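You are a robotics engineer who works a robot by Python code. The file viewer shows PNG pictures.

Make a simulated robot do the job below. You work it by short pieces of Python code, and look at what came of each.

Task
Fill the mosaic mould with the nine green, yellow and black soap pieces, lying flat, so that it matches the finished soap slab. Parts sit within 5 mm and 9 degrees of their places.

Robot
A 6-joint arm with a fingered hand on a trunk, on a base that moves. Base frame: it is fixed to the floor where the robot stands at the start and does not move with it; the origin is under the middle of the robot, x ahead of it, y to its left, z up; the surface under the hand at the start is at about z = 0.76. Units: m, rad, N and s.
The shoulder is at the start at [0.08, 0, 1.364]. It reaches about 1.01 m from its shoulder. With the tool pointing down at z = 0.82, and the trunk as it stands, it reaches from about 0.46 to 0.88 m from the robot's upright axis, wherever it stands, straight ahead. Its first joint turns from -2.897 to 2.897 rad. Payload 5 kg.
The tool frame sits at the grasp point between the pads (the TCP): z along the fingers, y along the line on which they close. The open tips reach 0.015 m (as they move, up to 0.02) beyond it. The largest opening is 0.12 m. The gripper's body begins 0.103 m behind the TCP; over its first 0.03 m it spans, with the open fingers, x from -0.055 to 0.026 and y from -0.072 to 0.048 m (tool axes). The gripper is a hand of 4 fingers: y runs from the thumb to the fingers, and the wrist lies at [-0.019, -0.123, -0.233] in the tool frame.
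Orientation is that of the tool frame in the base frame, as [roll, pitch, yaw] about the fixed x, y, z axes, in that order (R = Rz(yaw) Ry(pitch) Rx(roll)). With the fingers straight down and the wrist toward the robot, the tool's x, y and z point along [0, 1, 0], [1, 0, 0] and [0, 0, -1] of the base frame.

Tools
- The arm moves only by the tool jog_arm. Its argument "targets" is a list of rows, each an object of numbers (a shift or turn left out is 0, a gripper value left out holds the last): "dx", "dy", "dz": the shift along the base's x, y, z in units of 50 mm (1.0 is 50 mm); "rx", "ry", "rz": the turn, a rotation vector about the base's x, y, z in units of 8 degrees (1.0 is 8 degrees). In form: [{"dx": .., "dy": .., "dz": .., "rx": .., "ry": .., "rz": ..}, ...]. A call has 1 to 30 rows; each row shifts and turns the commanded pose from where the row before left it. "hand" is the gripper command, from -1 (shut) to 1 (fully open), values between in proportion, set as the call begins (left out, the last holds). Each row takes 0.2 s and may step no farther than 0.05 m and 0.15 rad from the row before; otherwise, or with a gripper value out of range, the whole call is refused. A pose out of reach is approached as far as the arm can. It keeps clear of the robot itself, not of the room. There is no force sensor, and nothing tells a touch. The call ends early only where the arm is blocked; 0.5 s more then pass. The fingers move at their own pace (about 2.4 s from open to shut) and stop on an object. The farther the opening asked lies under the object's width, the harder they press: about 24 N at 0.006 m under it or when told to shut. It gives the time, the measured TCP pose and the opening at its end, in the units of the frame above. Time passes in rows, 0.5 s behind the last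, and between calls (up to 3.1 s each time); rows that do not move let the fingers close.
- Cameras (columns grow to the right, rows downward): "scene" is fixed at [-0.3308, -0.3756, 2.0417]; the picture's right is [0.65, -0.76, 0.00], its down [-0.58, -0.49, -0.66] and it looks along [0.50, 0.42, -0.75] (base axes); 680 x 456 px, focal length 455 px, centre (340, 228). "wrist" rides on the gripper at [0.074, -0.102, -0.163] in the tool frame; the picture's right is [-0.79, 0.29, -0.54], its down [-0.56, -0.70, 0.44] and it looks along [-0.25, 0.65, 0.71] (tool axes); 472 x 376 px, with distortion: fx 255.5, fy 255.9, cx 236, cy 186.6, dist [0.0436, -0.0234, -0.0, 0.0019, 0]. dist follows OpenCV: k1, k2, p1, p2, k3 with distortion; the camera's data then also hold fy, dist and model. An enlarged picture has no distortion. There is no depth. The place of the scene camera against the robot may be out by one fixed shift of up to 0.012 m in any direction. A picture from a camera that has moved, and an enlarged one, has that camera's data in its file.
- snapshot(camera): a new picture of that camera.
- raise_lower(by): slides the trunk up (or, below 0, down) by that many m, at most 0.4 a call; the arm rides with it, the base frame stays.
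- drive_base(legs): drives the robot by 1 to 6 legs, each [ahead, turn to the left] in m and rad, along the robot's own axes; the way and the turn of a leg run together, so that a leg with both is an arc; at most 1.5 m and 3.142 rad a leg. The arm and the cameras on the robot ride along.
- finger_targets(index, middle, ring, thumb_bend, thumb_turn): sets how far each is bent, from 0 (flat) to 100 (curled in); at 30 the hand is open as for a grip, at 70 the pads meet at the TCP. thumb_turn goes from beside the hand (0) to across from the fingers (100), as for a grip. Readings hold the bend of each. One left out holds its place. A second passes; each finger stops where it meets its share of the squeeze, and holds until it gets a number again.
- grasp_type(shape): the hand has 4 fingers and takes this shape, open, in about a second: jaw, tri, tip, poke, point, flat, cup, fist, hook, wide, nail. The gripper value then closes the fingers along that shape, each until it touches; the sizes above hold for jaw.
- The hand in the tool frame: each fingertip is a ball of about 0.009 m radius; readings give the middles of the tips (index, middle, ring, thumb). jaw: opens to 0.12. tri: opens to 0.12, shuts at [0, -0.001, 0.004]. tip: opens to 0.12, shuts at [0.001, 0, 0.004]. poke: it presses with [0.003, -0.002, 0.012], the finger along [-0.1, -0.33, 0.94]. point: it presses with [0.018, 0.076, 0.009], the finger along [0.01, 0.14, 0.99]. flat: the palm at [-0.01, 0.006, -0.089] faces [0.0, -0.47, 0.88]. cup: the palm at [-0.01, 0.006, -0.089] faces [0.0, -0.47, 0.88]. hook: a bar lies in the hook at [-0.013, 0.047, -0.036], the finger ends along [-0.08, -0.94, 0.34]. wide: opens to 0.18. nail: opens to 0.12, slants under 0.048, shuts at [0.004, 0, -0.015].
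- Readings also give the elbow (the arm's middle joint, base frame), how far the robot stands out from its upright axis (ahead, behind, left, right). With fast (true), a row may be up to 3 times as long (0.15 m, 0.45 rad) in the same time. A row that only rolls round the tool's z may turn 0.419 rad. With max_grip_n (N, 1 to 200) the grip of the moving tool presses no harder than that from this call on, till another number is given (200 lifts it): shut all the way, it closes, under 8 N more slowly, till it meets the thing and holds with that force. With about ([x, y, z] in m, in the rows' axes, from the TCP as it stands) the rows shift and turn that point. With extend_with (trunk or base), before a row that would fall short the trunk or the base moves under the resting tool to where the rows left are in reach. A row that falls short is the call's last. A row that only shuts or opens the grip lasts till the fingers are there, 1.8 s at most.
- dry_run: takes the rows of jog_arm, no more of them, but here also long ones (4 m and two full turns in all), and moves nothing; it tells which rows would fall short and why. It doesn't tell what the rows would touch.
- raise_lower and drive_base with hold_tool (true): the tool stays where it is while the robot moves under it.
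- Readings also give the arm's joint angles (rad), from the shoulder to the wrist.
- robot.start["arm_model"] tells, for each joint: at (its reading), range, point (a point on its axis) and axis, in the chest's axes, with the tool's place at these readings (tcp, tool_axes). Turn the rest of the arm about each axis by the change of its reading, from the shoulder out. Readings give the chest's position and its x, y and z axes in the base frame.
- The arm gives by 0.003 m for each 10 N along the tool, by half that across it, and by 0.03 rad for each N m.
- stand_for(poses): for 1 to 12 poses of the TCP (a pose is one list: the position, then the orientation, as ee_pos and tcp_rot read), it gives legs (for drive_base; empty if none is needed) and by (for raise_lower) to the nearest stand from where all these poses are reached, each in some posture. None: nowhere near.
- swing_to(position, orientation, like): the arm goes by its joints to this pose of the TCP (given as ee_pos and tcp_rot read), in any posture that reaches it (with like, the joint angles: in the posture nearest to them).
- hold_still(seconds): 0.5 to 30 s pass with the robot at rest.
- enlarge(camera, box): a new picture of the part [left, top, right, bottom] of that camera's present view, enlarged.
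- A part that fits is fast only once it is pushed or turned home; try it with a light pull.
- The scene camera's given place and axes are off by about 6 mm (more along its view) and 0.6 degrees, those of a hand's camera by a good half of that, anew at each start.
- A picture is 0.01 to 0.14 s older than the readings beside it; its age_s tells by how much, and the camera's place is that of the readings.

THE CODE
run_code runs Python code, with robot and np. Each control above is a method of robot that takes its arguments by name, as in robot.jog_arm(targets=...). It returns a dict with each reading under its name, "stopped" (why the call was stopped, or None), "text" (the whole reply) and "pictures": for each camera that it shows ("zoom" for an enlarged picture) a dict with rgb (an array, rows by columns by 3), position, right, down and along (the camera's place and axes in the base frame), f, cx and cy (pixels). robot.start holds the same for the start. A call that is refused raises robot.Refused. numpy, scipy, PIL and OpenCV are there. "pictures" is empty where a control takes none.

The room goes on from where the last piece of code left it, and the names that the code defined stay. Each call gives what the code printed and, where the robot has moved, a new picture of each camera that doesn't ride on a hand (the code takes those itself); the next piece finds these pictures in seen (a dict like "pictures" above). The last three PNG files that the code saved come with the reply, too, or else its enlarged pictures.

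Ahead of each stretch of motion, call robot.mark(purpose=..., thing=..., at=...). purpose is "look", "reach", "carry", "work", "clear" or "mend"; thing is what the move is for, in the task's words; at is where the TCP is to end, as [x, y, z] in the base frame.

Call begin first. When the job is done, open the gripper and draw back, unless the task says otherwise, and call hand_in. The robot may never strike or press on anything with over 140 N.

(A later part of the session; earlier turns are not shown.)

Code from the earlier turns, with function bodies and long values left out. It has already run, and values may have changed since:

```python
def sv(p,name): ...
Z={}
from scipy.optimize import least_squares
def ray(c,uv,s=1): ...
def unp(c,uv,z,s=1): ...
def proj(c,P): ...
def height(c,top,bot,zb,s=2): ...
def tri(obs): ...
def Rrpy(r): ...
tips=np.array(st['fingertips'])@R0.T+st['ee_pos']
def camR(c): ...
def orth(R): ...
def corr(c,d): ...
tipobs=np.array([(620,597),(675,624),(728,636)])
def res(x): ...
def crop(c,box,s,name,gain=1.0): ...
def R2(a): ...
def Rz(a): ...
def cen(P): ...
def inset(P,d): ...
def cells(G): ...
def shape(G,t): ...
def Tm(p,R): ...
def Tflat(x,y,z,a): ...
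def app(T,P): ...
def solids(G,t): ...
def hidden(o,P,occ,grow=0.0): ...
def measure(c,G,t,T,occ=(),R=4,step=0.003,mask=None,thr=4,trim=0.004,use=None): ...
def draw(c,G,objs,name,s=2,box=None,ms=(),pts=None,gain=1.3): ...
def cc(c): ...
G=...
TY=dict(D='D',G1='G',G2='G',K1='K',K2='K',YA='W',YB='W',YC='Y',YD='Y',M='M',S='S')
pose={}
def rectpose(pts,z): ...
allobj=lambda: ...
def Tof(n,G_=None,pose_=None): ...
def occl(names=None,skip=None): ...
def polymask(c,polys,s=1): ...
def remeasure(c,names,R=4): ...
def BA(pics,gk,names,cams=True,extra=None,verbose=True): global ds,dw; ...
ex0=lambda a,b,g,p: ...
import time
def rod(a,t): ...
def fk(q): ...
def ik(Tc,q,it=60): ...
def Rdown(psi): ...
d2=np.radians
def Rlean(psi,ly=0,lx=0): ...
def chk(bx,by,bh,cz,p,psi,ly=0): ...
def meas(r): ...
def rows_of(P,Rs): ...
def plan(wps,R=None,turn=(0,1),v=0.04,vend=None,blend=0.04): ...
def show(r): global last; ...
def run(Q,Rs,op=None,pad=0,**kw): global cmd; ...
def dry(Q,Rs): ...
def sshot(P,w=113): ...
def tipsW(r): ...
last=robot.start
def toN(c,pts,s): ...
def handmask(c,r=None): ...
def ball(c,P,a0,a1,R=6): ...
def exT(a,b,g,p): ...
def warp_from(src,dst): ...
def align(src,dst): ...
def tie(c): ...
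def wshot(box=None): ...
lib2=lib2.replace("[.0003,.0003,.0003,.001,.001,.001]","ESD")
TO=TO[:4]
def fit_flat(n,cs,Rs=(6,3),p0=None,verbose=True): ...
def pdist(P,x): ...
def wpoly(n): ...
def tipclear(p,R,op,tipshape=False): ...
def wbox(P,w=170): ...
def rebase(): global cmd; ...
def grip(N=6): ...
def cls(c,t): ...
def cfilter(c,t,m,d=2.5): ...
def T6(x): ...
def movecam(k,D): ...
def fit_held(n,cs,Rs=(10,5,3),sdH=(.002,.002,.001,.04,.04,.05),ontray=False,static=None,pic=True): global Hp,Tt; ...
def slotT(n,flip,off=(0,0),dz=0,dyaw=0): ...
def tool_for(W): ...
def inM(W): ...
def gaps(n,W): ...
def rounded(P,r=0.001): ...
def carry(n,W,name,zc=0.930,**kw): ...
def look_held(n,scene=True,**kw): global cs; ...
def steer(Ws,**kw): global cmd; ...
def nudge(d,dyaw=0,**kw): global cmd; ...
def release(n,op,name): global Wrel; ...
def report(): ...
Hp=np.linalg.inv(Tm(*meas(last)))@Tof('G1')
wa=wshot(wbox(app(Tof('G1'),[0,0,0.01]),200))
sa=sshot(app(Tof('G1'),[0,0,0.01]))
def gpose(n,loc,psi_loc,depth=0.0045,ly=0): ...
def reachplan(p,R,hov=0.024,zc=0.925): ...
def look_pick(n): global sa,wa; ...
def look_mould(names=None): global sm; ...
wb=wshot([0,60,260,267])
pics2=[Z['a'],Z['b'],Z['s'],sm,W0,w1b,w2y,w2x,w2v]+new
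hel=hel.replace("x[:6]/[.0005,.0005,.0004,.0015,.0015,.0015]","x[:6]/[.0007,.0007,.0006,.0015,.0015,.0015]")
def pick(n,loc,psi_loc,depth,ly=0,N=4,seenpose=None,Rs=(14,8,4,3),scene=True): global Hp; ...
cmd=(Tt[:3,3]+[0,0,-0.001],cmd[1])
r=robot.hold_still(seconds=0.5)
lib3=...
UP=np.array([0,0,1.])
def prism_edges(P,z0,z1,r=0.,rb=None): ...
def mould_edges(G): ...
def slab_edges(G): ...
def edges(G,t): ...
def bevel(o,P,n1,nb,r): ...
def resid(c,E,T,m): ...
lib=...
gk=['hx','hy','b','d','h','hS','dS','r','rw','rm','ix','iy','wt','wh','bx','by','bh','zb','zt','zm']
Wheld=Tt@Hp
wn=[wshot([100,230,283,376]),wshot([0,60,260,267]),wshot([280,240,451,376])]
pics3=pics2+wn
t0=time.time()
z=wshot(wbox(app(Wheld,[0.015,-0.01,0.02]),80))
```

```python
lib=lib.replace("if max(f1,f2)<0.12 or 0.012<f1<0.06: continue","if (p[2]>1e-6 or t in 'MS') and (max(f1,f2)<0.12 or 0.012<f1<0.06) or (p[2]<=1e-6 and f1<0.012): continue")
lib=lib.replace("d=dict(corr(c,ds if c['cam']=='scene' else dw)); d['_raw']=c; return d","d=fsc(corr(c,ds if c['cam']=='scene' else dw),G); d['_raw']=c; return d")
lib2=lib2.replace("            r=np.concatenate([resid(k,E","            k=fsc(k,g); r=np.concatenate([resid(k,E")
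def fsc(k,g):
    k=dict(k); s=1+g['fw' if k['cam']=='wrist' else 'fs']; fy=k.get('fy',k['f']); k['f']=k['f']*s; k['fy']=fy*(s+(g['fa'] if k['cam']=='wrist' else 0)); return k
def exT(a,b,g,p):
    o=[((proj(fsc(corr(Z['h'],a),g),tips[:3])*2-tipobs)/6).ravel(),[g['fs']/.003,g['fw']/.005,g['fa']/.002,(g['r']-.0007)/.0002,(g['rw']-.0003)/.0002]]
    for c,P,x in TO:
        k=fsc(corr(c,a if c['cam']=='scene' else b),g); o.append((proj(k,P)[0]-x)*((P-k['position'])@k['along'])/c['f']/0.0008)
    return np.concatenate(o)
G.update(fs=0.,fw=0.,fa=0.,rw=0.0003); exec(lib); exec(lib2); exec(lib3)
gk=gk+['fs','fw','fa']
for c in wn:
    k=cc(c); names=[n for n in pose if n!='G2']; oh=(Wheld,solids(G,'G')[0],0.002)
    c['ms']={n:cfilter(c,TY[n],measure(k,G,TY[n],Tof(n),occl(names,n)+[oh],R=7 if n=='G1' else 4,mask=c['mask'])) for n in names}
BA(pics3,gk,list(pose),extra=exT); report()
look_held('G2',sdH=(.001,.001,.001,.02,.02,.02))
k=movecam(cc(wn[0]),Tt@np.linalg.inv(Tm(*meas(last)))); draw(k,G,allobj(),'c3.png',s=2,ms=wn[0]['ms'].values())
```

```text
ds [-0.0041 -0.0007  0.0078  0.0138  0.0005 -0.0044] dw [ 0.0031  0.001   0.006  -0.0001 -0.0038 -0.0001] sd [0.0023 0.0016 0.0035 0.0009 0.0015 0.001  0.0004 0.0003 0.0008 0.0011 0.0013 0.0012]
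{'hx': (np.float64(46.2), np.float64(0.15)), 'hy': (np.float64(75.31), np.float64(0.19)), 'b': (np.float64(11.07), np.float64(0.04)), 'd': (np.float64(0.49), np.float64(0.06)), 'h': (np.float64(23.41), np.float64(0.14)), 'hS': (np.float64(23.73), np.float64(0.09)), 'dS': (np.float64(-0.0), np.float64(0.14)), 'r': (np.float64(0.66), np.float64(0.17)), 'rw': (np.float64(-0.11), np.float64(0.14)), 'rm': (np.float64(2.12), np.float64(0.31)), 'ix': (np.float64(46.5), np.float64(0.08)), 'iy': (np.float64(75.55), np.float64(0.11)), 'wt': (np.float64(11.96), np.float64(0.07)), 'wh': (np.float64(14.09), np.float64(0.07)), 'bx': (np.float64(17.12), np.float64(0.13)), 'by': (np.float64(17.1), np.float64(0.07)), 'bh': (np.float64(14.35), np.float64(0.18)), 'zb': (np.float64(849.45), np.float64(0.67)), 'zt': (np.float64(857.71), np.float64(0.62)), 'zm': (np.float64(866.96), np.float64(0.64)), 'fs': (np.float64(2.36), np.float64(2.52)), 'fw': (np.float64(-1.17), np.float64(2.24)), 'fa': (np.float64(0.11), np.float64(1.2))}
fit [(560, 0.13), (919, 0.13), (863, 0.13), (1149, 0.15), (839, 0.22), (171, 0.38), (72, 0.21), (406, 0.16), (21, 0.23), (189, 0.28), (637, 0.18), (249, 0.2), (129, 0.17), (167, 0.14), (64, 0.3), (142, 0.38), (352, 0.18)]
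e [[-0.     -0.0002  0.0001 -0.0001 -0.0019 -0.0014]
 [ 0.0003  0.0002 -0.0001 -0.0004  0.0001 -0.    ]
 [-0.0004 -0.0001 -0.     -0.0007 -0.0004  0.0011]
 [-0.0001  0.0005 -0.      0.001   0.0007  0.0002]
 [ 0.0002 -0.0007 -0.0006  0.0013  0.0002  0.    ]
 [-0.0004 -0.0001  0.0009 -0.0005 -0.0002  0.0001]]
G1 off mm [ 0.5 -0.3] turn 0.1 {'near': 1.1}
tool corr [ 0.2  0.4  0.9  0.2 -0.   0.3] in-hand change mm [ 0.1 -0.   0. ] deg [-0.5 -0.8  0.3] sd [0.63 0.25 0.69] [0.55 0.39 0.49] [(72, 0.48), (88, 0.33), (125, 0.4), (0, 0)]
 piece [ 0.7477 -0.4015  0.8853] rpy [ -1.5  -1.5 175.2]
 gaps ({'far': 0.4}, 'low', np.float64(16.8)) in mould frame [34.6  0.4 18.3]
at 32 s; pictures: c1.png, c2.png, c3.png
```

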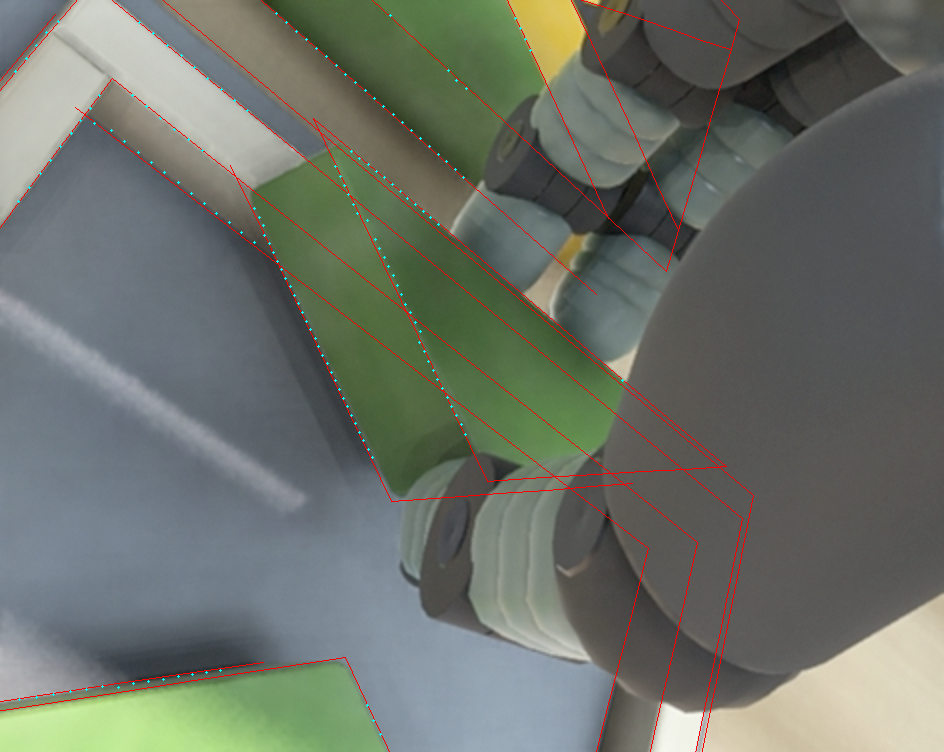

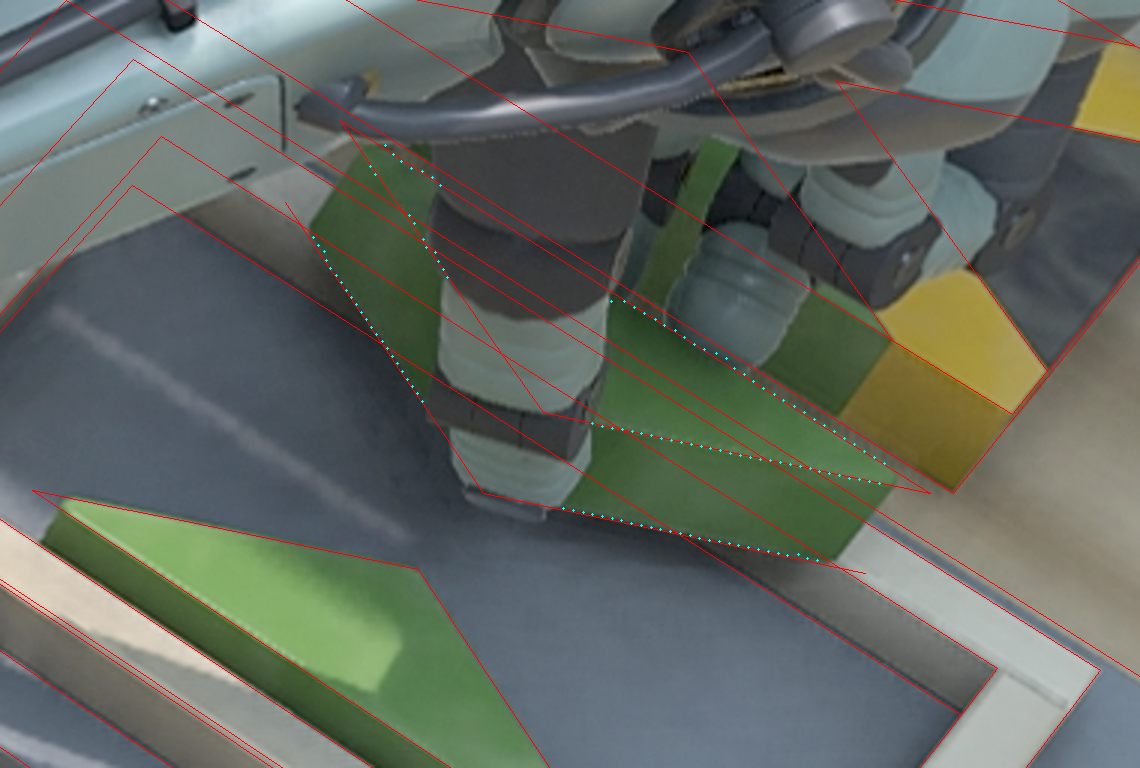

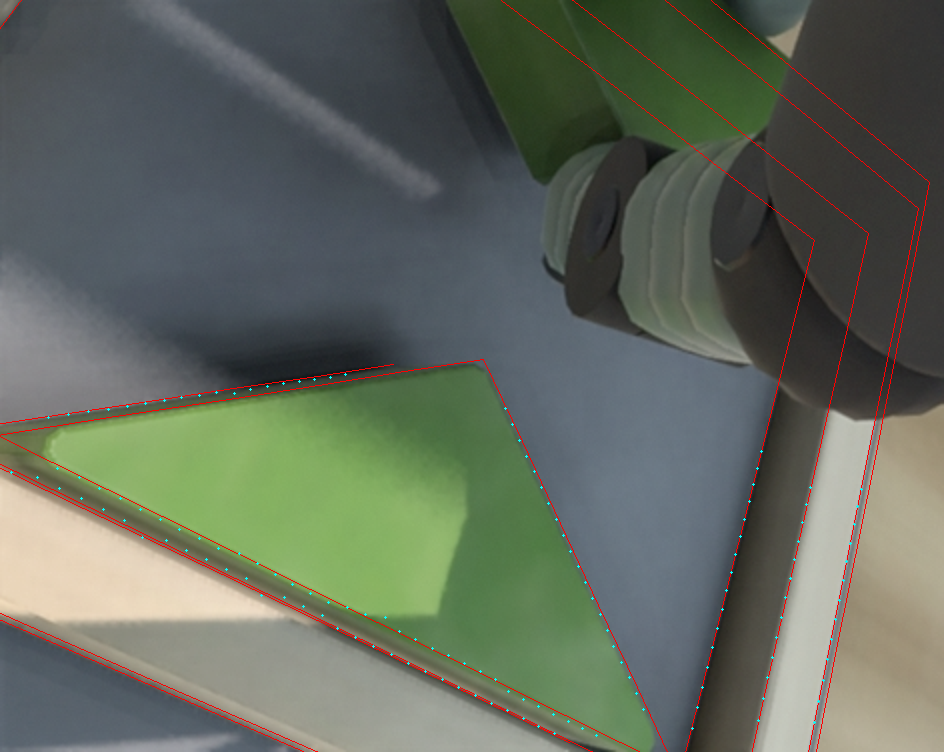

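```python
steer([slotT('G2',True,off=(o,0),dz=z) for o,z in [(-0.001,0.0175),(-0.001,0.012),(-0.0002,0.0075)]],pad=1)
look_held('G2',Rs=(5,3),sdH=(.0007,.0007,.0007,.02,.02,.02)); print(app(np.linalg.inv(Hp),np.array(last['fingertips']))*1000)
```

```text
t 33.6 stopped None pos [ 0.7438 -0.4027  0.9008] err mm [-0.3 -1.3  0.6] rot err [ 0.001 -0.     0.003] open 0.0256 bend [61.0, 61.0, 100.0, 61.0, 100.0] 
 tips [[11.3, 20.8, 5.5], [-10.3, 22.5, 5.0], [-32.8, -5.9, -73.6], [0.0, -25.2, 3.5]] q [0.524, 0.445, 0.0, 1.59, 0.18, -1.36, -0.595] chest [0.127, -0.0104, 1.3637]
tool corr [ 0.7  0.4 -0.1 -0.1 -0.1  0. ] in-hand change mm [-0.1  0.1  0. ] deg [-0.2  0.1  0.2] sd [0.47 0.25 0.51] [0.57 0.4  0.48] [(72, 0.46), (81, 0.3), (115, 0.44), (0, 0)]
 piece [ 0.7484 -0.4025  0.875 ] rpy [ -0.3   0.1 174.5]
 gaps ({'far': 0.3}, 'low', np.float64(7.9)) in mould frame [35.3 -0.6  8.1]
[[-17.2383  -9.3623  18.2555]
 [-18.1663  11.6337  23.5479]
 [ 11.8408  15.2366 104.6488]
 [ 29.1518  -0.2747  21.8692]]
at 34 s; pictures: scene, c1.png, c2.png
```

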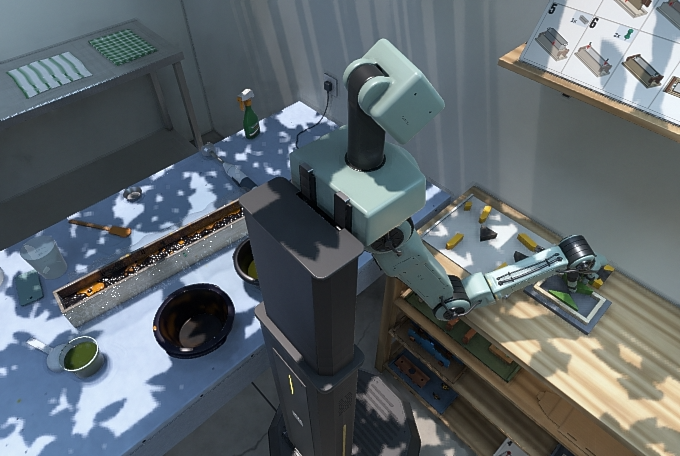

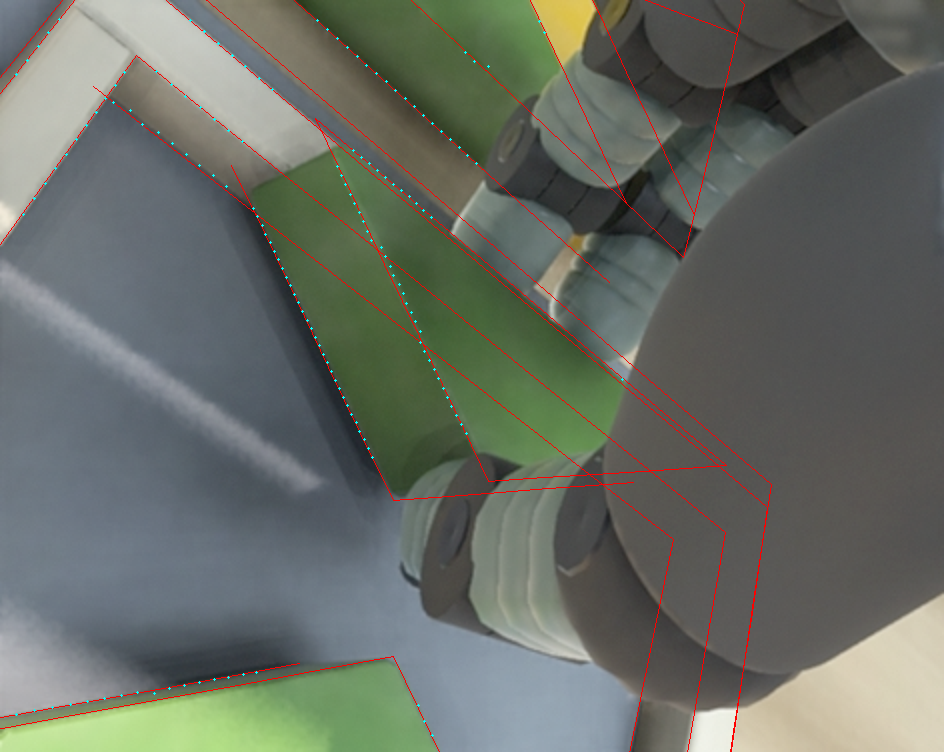

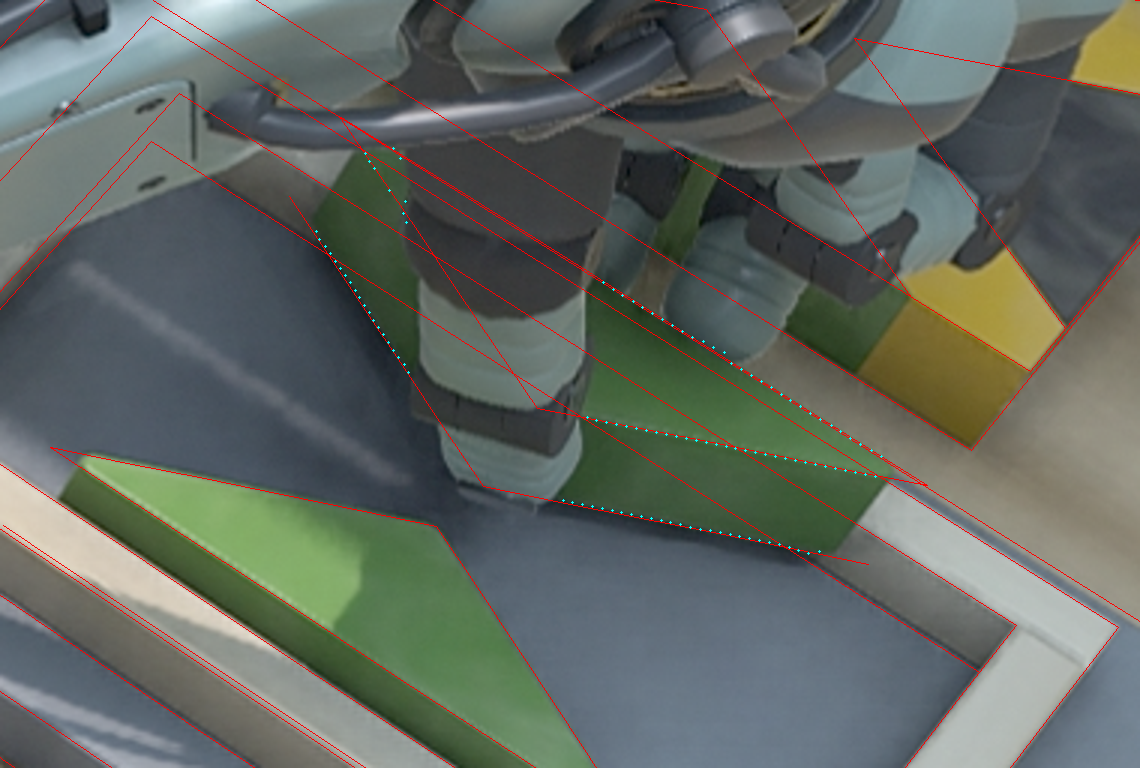

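```python
def after(n,scene=False):
    global wa
    wa=wshot(wbox(app(Tof(n),[0,0,0.012]),200)); k=movecam(cc(wa),Tt@np.linalg.inv(Tm(*meas(prev))))
    ms=fit_flat(n,[k],Rs=(8,4)); report(); draw(k,G,allobj(),'c1.png',s=2,ms=ms,gain=1.5)
prev=last
nudge([0.2,0.4,-1.6],max_grip_n=2); release('G2',0.039,'green soap piece'); after('G2')
# black pieces: three ways to take each
P=shape(G,'K'); print(P*1000)
for n in ('K1','K2'):
    for i in range(3):
        e=P[(i+2)%3]-P[(i+1)%3]; bis=(P[i]-P[(i+1)%3])/np.linalg.norm(P[i]-P[(i+1)%3])+(P[i]-P[(i+2)%3])/np.linalg.norm(P[i]-P[(i+2)%3]); a=np.arctan2(bis[1],bis[0])
        w=lambda x:round((np.degrees(x)+180)%360-180,1)
        print(n,i,'bis',w(a),'normal',w(np.arctan2(e[1],e[0])+np.pi/2),'pick',w(a+pose[n][2]),'left',w(a+pose['M'][2]),'right',w(a+pose['M'][2]+np.pi))
# which corner is the apex?
for n in ('K1','K2'):
    p0=pose[n].copy()
    for k in range(3):
        ms=fit_flat(n,[Z['a'],Z['b']],Rs=(5,3),p0=p0+[0,0,k*2*np.pi/3],verbose=False); r=np.concatenate([resid(cc(c),edges(G,'K'),Tof(n),m) for c,m in zip([Z['a'],Z['b']],ms)]); print(n,k,len(r),np.median(np.abs(r)).round(3),np.sqrt(np.mean(np.minimum(r*r,2))).round(3))
    pose[n]=p0
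```

```text
t 34.2 stopped None pos [ 0.7431 -0.4015  0.8997] err mm [-1.5  0.1  0.5] rot err [ 0.    -0.005 -0.001] open 0.0266 bend [62.0, 61.0, 99.0, 60.0, 100.0] 
 tips [[11.3, 20.8, 5.5], [-10.3, 22.5, 5.0], [-32.8, -7.2, -72.9], [-0.8, -25.9, 3.9]] q [0.524, 0.443, 0.0, 1.588, 0.178, -1.354, -0.593] chest [0.1267, -0.0104, 1.3637]
t 35.7 stopped None pos [ 0.7437 -0.4004  0.8969] err mm [-0.9  1.2 -2.3] rot err [-0.002  0.003 -0.002] open 0.0381 bend [56.0, 57.0, 95.0, 57.0, 100.0] 
 tips [[11.8, 30.0, 5.0], [-10.8, 28.9, 4.7], [-32.6, -7.7, -65.7], [-0.8, -30.1, 4.0]] q [0.522, 0.443, 0.0, 1.581, 0.176, -1.353, -0.595] chest [0.1269, -0.0104, 1.3636]
G2 [ 0.745  -0.4014] 176.42 [57] med 0.37
G1 off mm [ 0.5 -0.3] turn 0.1 {'near': 1.1}
G2 off mm [-3.2  0.2] turn 2.3 {'far': 2.1}
[[  0.     -35.1548]
 [ 32.3342  17.5559]
 [-32.3342  17.5559]]
K1 0 bis -90.0 normal -90.0 pick 176.8 left -95.9 right 84.1
K1 1 bis 29.2 normal 31.5 pick -64.0 left 23.4 right -156.6
K1 2 bis 150.8 normal 148.5 pick 57.6 left 144.9 right -35.1
K2 0 bis -90.0 normal -90.0 pick -173.7 left -95.9 right 84.1
K2 1 bis 29.2 normal 31.5 pick -54.4 left 23.4 right -156.6
K2 2 bis 150.8 normal 148.5 pick 67.1 left 144.9 right -35.1
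K1 0 202 0.191 0.314
K1 1 204 0.343 0.698
K1 2 200 0.26 0.717
K2 0 190 0.135 0.353
K2 1 180 0.307 0.689
K2 2 183 0.253 0.65
at 36 s; pictures: scene, c1.png
```

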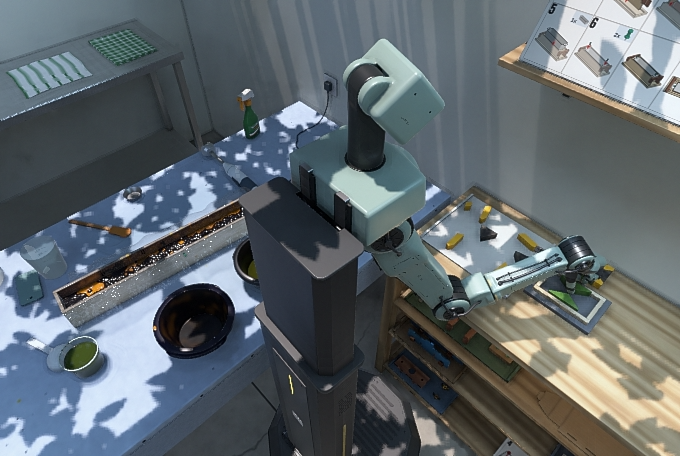

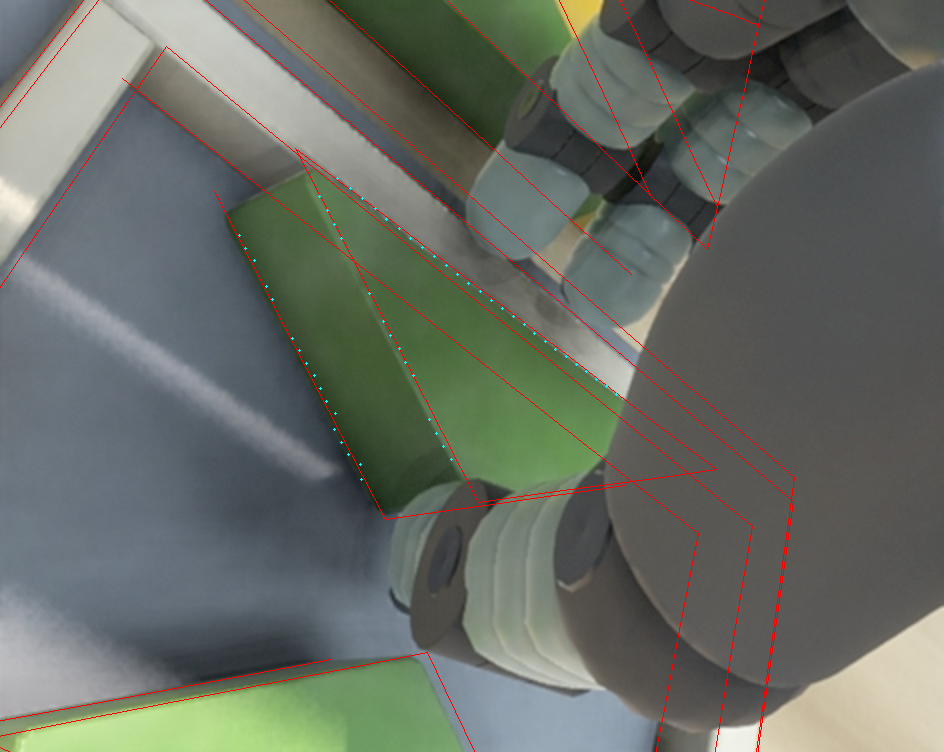

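```python
def fit_tool(cs,static,Rs=(10,5,3),occ_extra=()):
    global Tt
    T0_=Tm(*meas(last)); ks=[cc(c) for c in cs]; x=np.zeros(6); ES={m:edges(G,TY[m]) for m in static}; TS={m:Tof(m) for m in static}
    st=lambda x:[movecam(k,T0_@T6(x)@np.linalg.inv(T0_)) for k in ks]
    for R in Rs:
        msx=[{m:cfilter(k['_raw'],TY[m],measure(k,G,TY[m],TS[m],occl(None,m)+list(occ_extra),R=R,mask=k['_raw'].get('mask'))) for m in static} for k in st(x)]
        def f(x):
            r=np.concatenate([resid(k,ES[q],TS[q],ms[q]) for k,ms in zip(st(x),msx) for q in ms])/max(0.8,R/4)
            return np.r_[np.sign(r)*np.sqrt(np.log1p(r*r))*0.5,x/[.0007,.0007,.0006,.0015,.0015,.0015]]
        r=least_squares(f,x,x_scale=[.001]*3+[.005]*3); x=r.x
    Tt=T0_@T6(x); print('tool',Tt[:3,3],'corr',(x*1000).round(1),len(r.fun),np.median(np.abs(r.fun)).round(2)); return st(x)
def after(n,scene=True):
    global wa,wb,sa
    c=app(Tof(n),[0,0,0.012]); wa=wshot(wbox(c,200)); wb=wshot([0,60,330,323]); ks=fit_tool([wa,wb],[m for m in pose if m!=n])
    ms=fit_flat(n,[ks[0]],Rs=(10,5,3)); report(); draw(ks[0],G,allobj(),'c1.png',s=2,ms=ms,gain=1.5)
    if scene: sa=sshot(app(Tof('M'),[0,0,0.012])); draw(cc(sa),G,allobj(),'c2.png',s=3,box=(120,60,580,400),gain=1.5)
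after('G2'); crop(sa,(220,130,460,300),5,'c3.png',1.5)
```

```text
tool [ 0.7446 -0.4012  0.897 ] corr [-0.7  1.   0.1 -1.   1.1  0.1] 508 0.12
G2 [ 0.7457 -0.4008] 176.75 [67] med 0.18
G1 off mm [ 0.5 -0.3] turn 0.1 {'near': 1.1}
G2 off mm [-2.7  0.9] turn 2.6 {'far': 1.2}
at 36 s; pictures: c1.png, c2.png, c3.png
```

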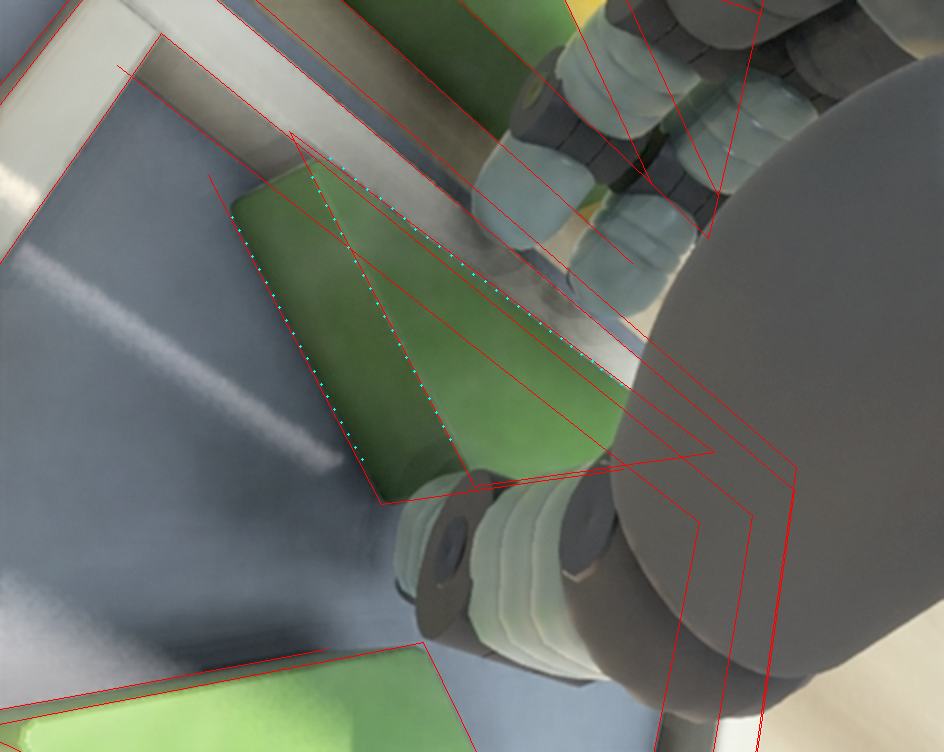

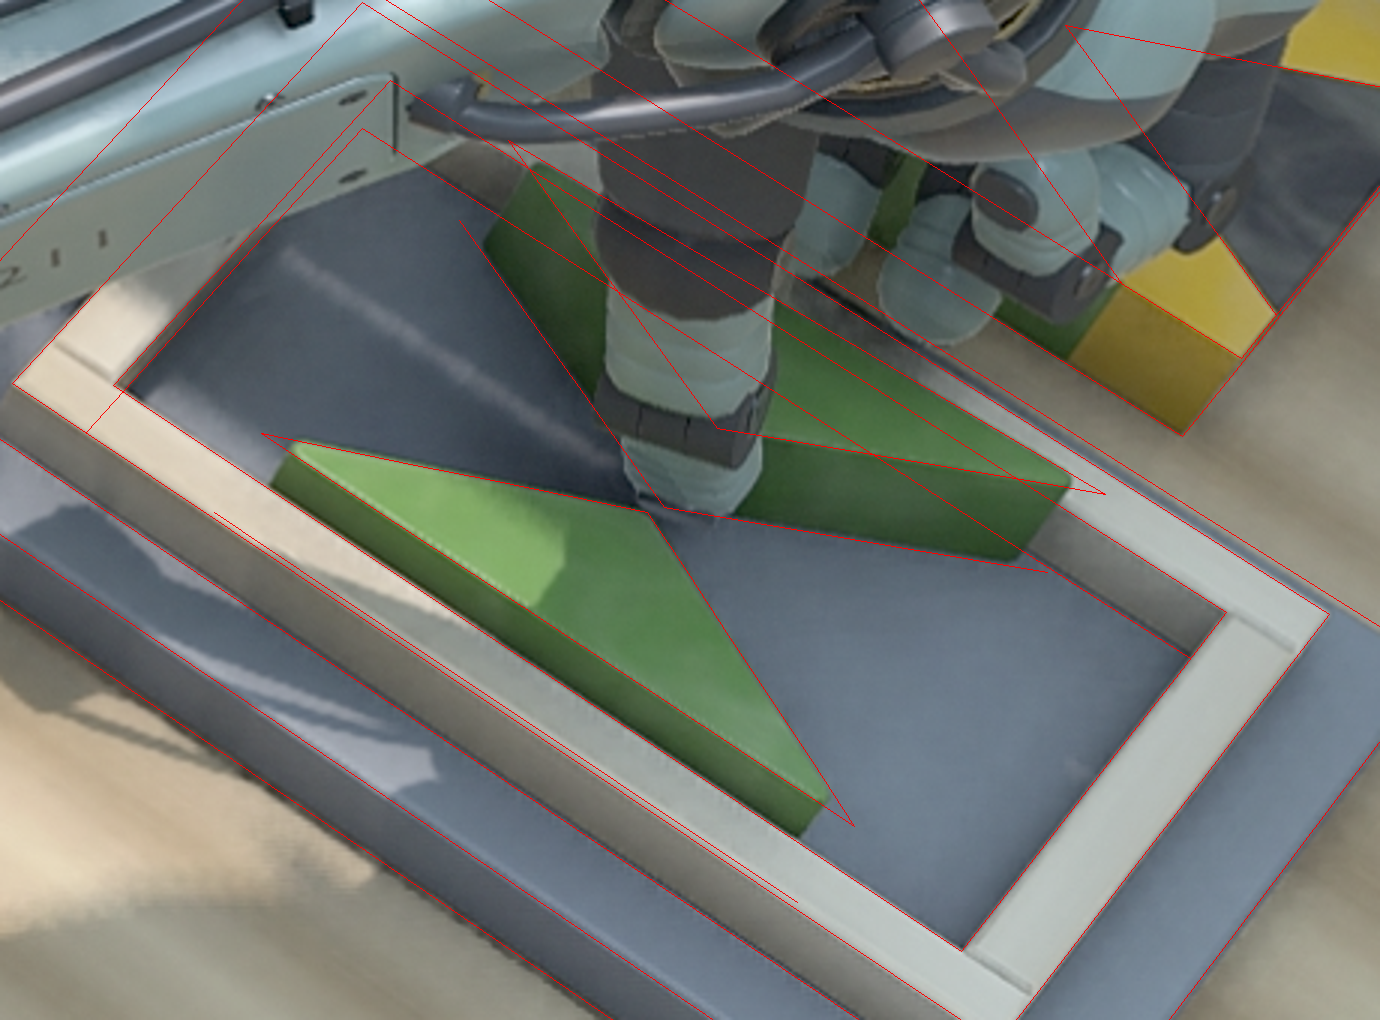

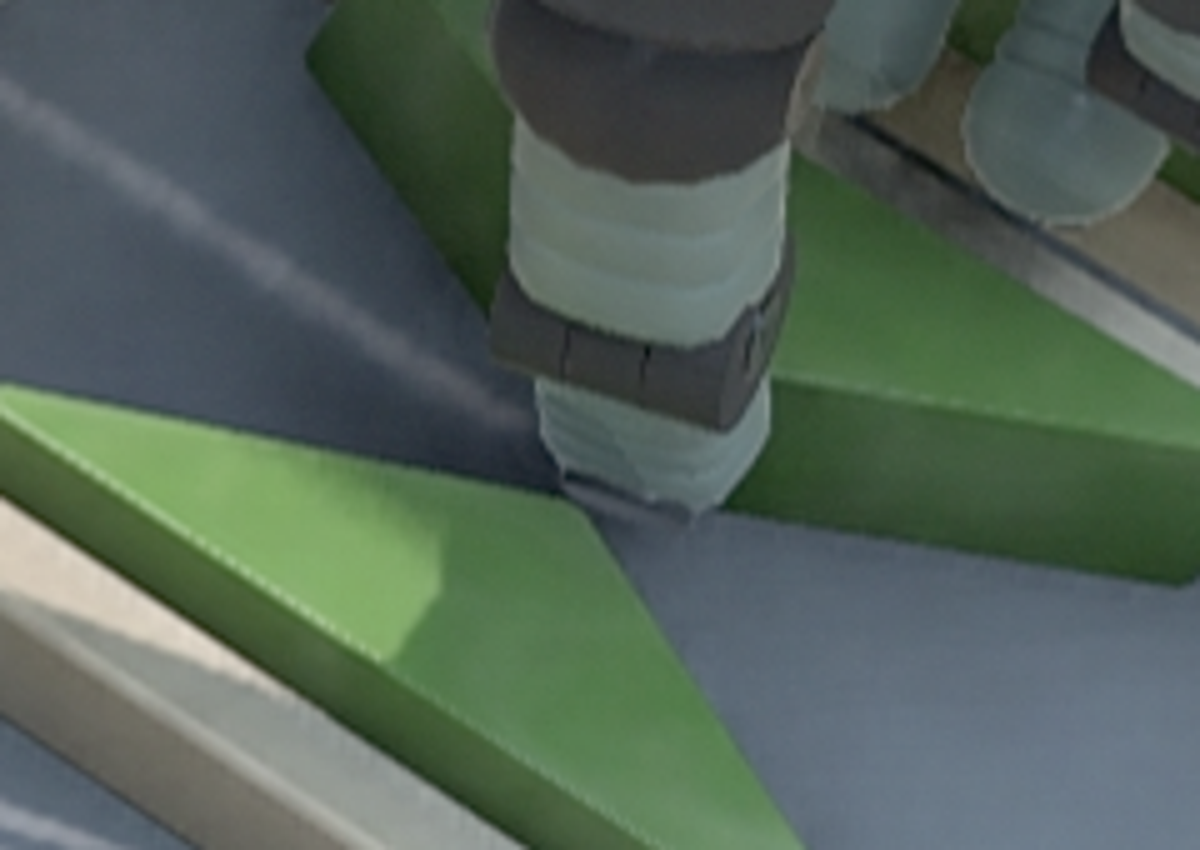

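```python
def shift(d,**kw):
    "shift of the commanded pose in the mould's axes (mm), one row for each entry"
    return run([cmd[0]+Rz(pose['M'][2])@np.array(x)/1000 for x in d],[cmd[1]]*len(d),**kw)
robot.mark(purpose='mend',thing='green soap pieces',at=[0.75,-0.402,0.897])
shift([(2.8,0.2,0),(5.6,0.4,0)],pad=1)
r=robot.jog_arm(targets=[dict(dx=0.)],hand=0.053/0.06-1); show(r)
def survey(names,scene=True,Rs=(10,5,3),at=None):
    global wa,wb,sa,ks
    c=app(Tof('M'),[0,0,0.02]) if at is None else at; wa=wshot(wbox(c,230)); wb=wshot([0,60,330,323]); ks=fit_tool([wa,wb],[m for m in pose if m not in names])
    ms=[]
    for n in names: ms+=fit_flat(n,[ks[0]],Rs=Rs,verbose=False)
    report(); draw(ks[0],G,allobj(),'c1.png',s=2,ms=ms,gain=1.5)
    if scene: sa=sshot(app(Tof('M'),[0,0,0.012])); draw(cc(sa),G,allobj(),'c2.png',s=3,box=(120,60,580,400),gain=1.5)
pose['G2']=np.r_[slotT('G2',True)[:2,3],pose['M'][2]+np.pi]
survey(['G1','G2'])
```

```text
t 36.4 stopped None pos [ 0.7484 -0.4011  0.8965] err mm [-1.8  0.7 -2.7] rot err [-0.002  0.003 -0.002] open 0.038 bend [56.0, 57.0, 95.0, 57.0, 100.0] 
 tips [[11.7, 29.1, 5.2], [-10.8, 28.9, 4.7], [-32.6, -7.7, -65.7], [-0.6, -30.3, 4.0]] q [0.515, 0.452, 0.0, 1.569, 0.171, -1.347, -0.588] chest [0.1273, -0.0106, 1.3636]
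t 37.2 stopped None pos [ 0.7488 -0.4011  0.8967] err mm [-1.4  0.7 -2.5] rot err [-0.002  0.003 -0.002] open 0.05 bend [52.0, 52.0, 95.0, 53.0, 100.0] 
 tips [[12.3, 35.8, 4.7], [-10.7, 34.8, 4.9], [-32.6, -7.7, -65.7], [-0.9, -36.4, 3.7]] q [0.515, 0.452, 0.0, 1.567, 0.173, -1.347, -0.588] chest [0.1272, -0.0105, 1.3636]
tool [ 0.7501 -0.4006  0.8976] corr [ 0.5  1.3 -1.  -1.2  1.3  0.2] 464 0.13
G1 off mm [ 0.3 -0.6] turn -0.2 {'near': 0.9}
G2 off mm [0.9 1.2] turn -0.0 {'far': -0.1}
at 37 s; pictures: scene, c1.png, c2.png
```

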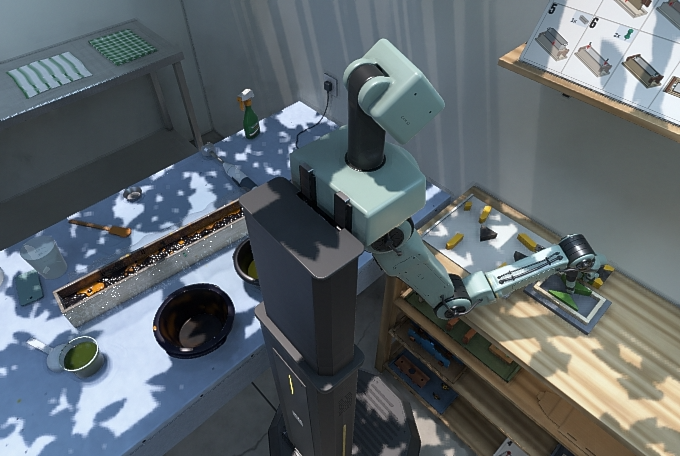

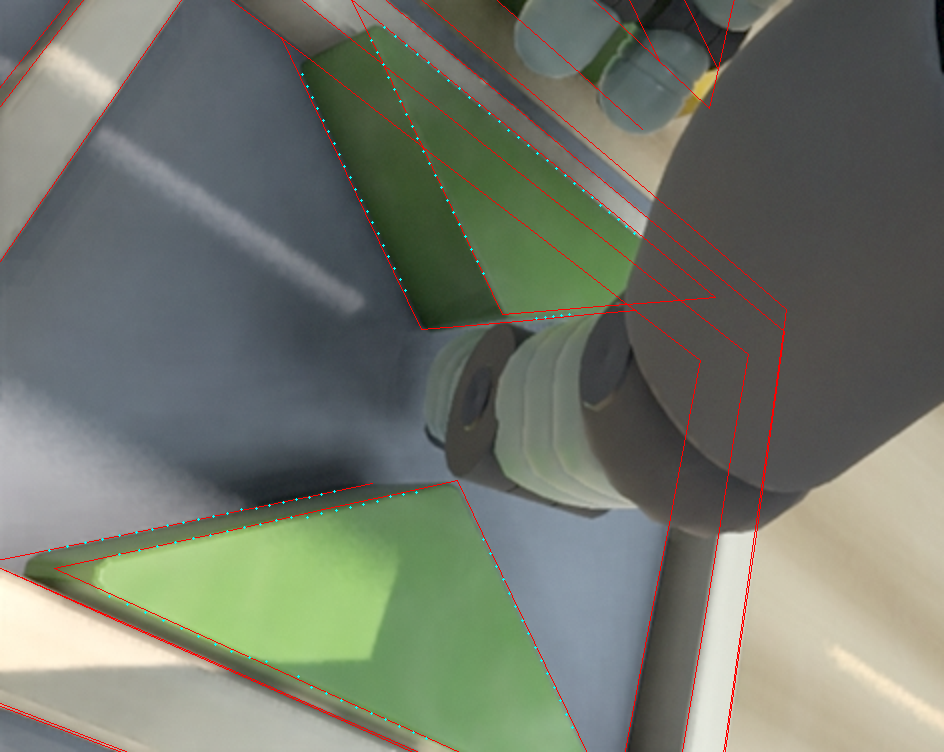

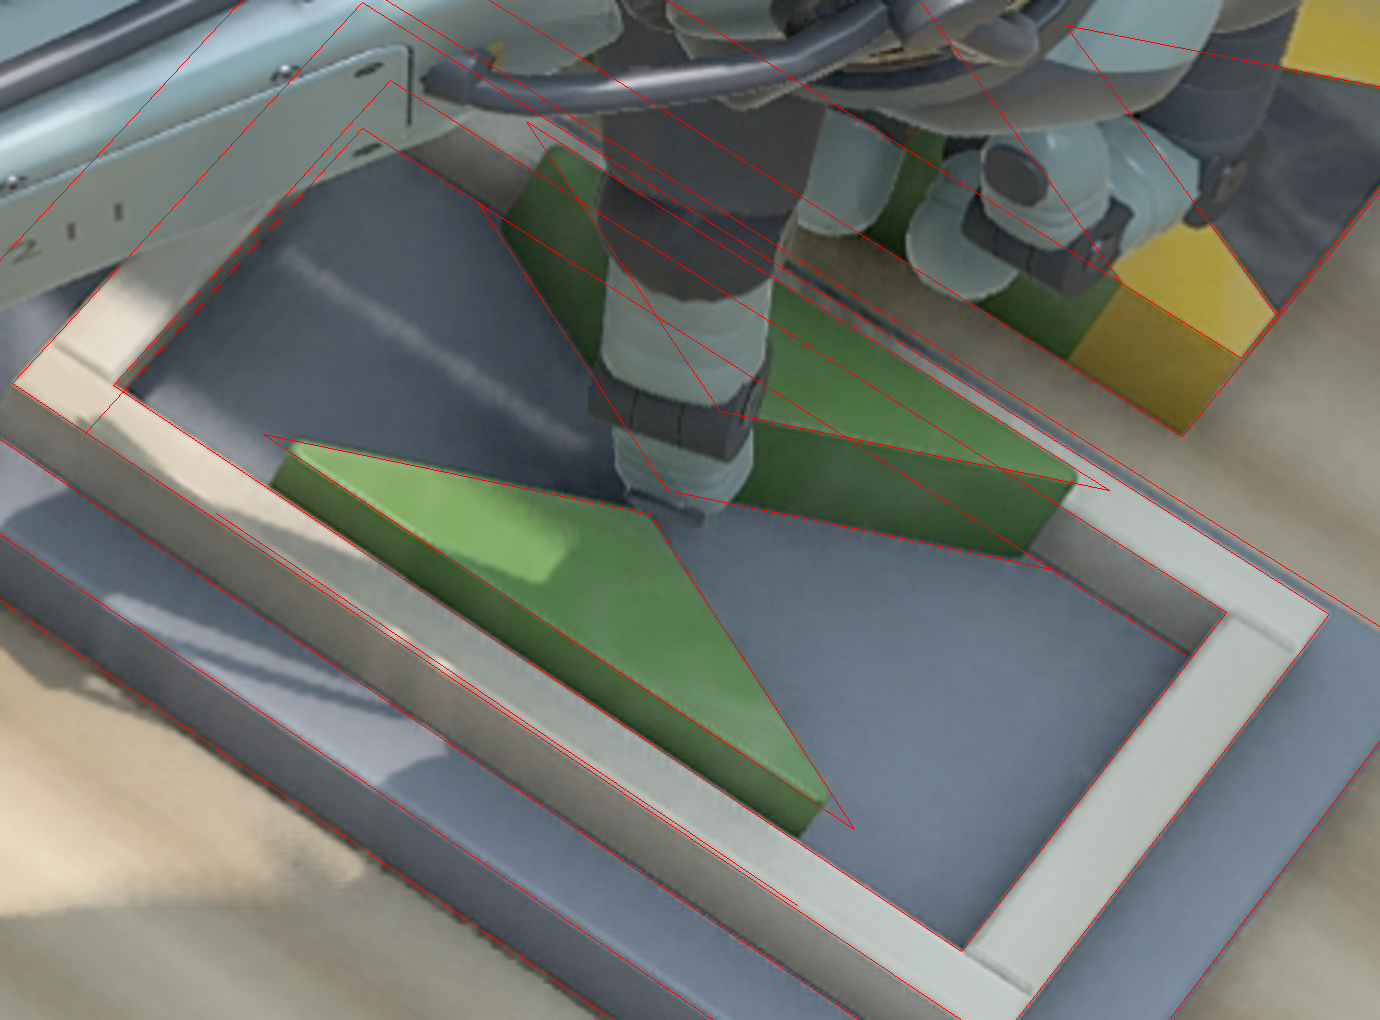

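```python
r=robot.jog_arm(targets=[dict(dx=0.)],hand=0.059/0.06-1); show(r)
survey(['G1','G2'],Rs=(6,3))
```

```text
t 38.0 stopped None pos [ 0.7488 -0.4011  0.8966] err mm [-1.4  0.7 -2.6] rot err [-0.002  0.003 -0.002] open 0.0562 bend [50.0, 50.0, 95.0, 51.0, 100.0] 
 tips [[11.9, 37.6, 4.2], [-10.5, 37.8, 4.9], [-32.6, -7.7, -65.7], [-0.1, -39.6, 4.9]] q [0.515, 0.452, 0.0, 1.567, 0.171, -1.347, -0.588] chest [0.1273, -0.0105, 1.3636]
tool [ 0.7502 -0.4007  0.8976] corr [ 0.4  1.3 -1.  -1.1  1.3  0.2] 462 0.13
G1 off mm [ 0.3 -0.6] turn -0.2 {'near': 0.9}
G2 off mm [1.  1.3] turn 0.1 {'far': -0.3}
at 38 s; pictures: scene, c1.png, c2.png
```

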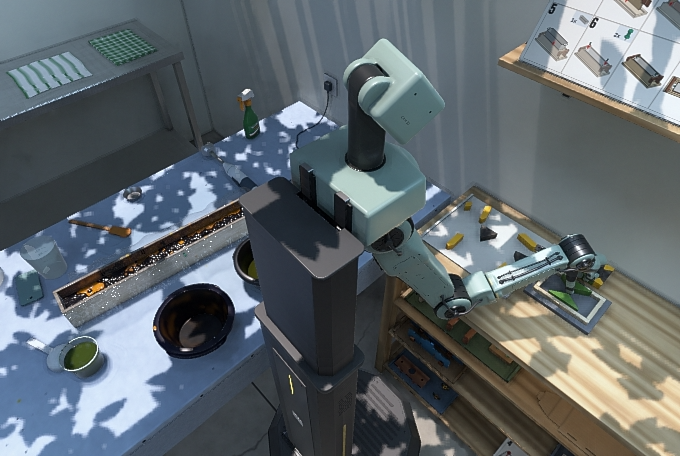

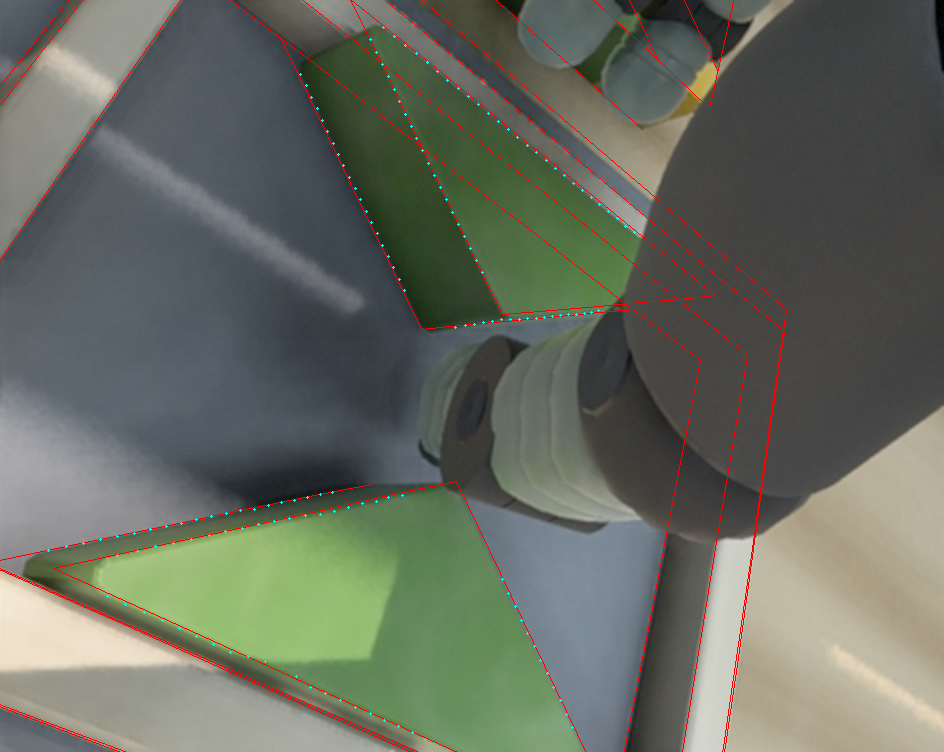

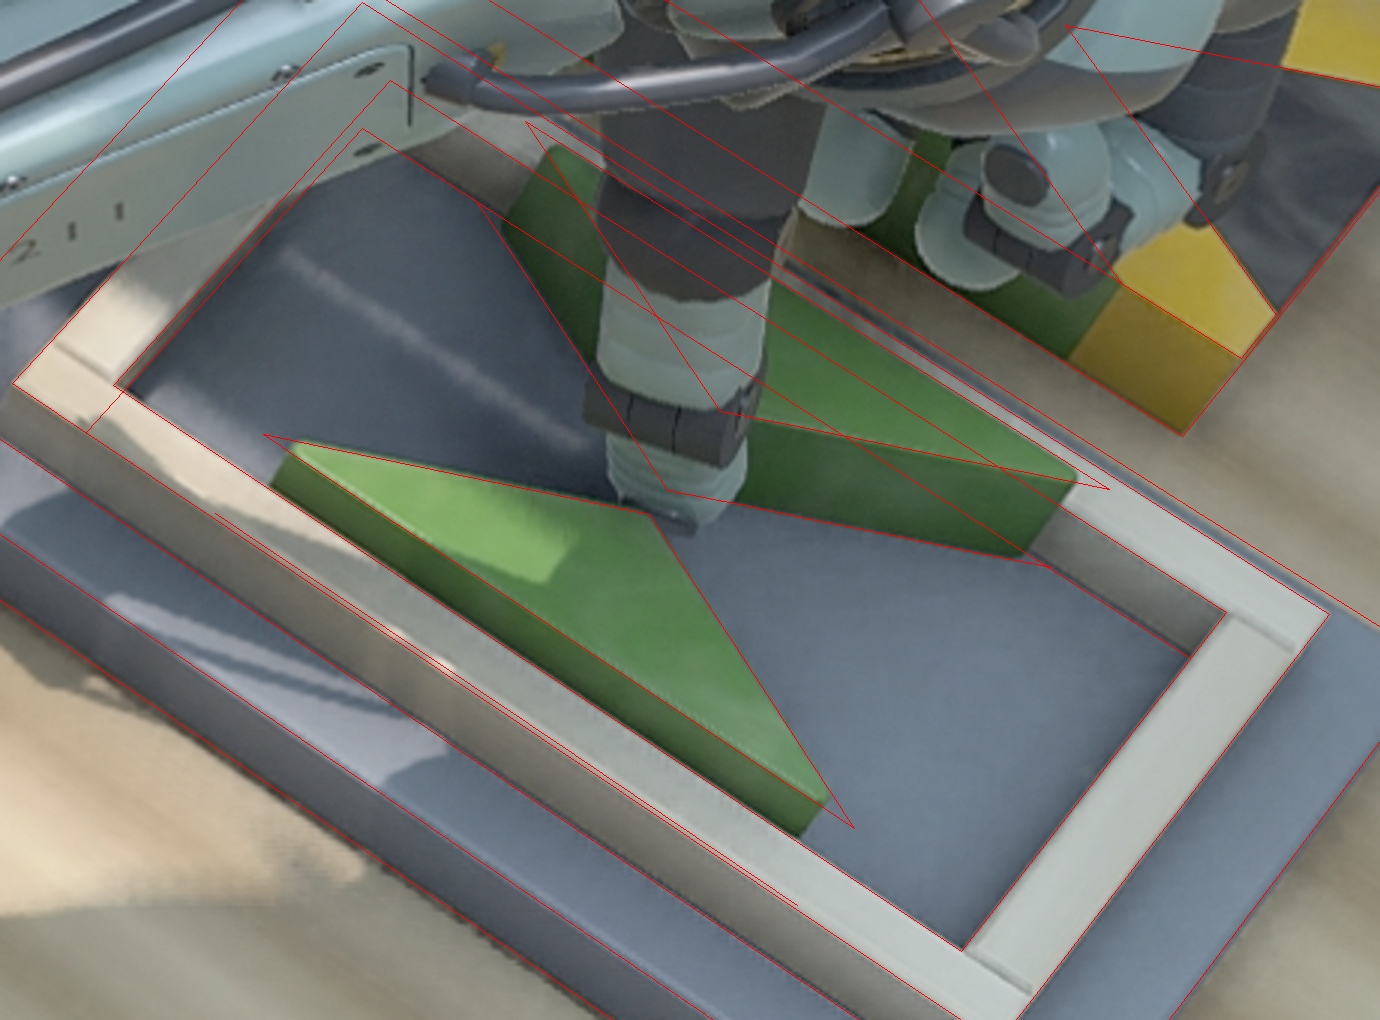

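```python
V=shape(G,'K')[1]; u=np.array([np.cos(d2(30)),np.sin(d2(30))]); locK=V-u*0.03325; print(locK)
p,R=gpose('K2',locK,d2(30),0.0025); tipclear(p,R,0.060)
shift([(-1.4,0,0),(-2.8,0,0)],pad=1)
robot.mark(purpose='reach',thing='black soap piece',at=p.tolist())
cmd=(cmd[0]+[-0.0004,0.0005,-0.0015],cmd[1])
a=cmd[0]; Q,Rs=plan([a+[0.002,0,0.008],np.r_[a[:2]+[0.002,0],0.935],np.r_[p[:2],0.925],p+[0,0,0.023]],R,turn=(0.18,0.92),blend=0.02,vend=0.008)
run(Q,Rs,pad=1)
sp=look_pick('K2'); look_mould()
```

```text
[0.0035 0.0009]
  tip [(4.2, 'K2'), (29.0, 'YC')]
  tip [(4.7, 'K2'), (51.5, 'YC')]
  tip [(6.8, 'K2'), (18.3, 'YD')]
t 38.8 stopped None pos [ 0.7459 -0.4005  0.8976] err mm [-1.5  1.  -1.6] rot err [ 0.     0.001 -0.001] open 0.0563 bend [50.0, 50.0, 95.0, 52.0, 100.0] 
 tips [[11.9, 37.6, 4.2], [-10.5, 37.8, 4.9], [-32.6, -7.7, -65.7], [0.6, -38.9, 4.1]] q [0.518, 0.445, 0.0, 1.58, 0.175, -1.351, -0.592] chest [0.1273, -0.0105, 1.3637]
t 41.2 stopped None pos [ 0.7467 -0.2349  0.9067] err mm [-1.7  1.7  0.8] rot err [ 0.002 -0.004 -0.002] open 0.0566 bend [50.0, 50.0, 95.0, 51.0, 100.0] 
 tips [[11.9, 37.6, 4.2], [-10.5, 37.8, 4.9], [-32.6, -7.7, -65.7], [-0.5, -40.2, 4.2]] q [0.119, 0.314, 0.0, 1.829, -0.38, -1.604, 0.55] chest [0.1273, -0.0104, 1.3637]
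K2 [ 0.7454 -0.2333] -83.57 [58] med 0.31
 seen by wrist, off [-1.2 -0.8] 0.1
mould moved [ 0.04 -0.03 -0.02]
G1 off mm [0.1 0. ] turn -0.0 {'near': 0.9}
G2 off mm [1.  0.9] turn 0.1 {'far': -0.3}
at 41 s; pictures: scene, c1.png, c2.png, c3.png
```

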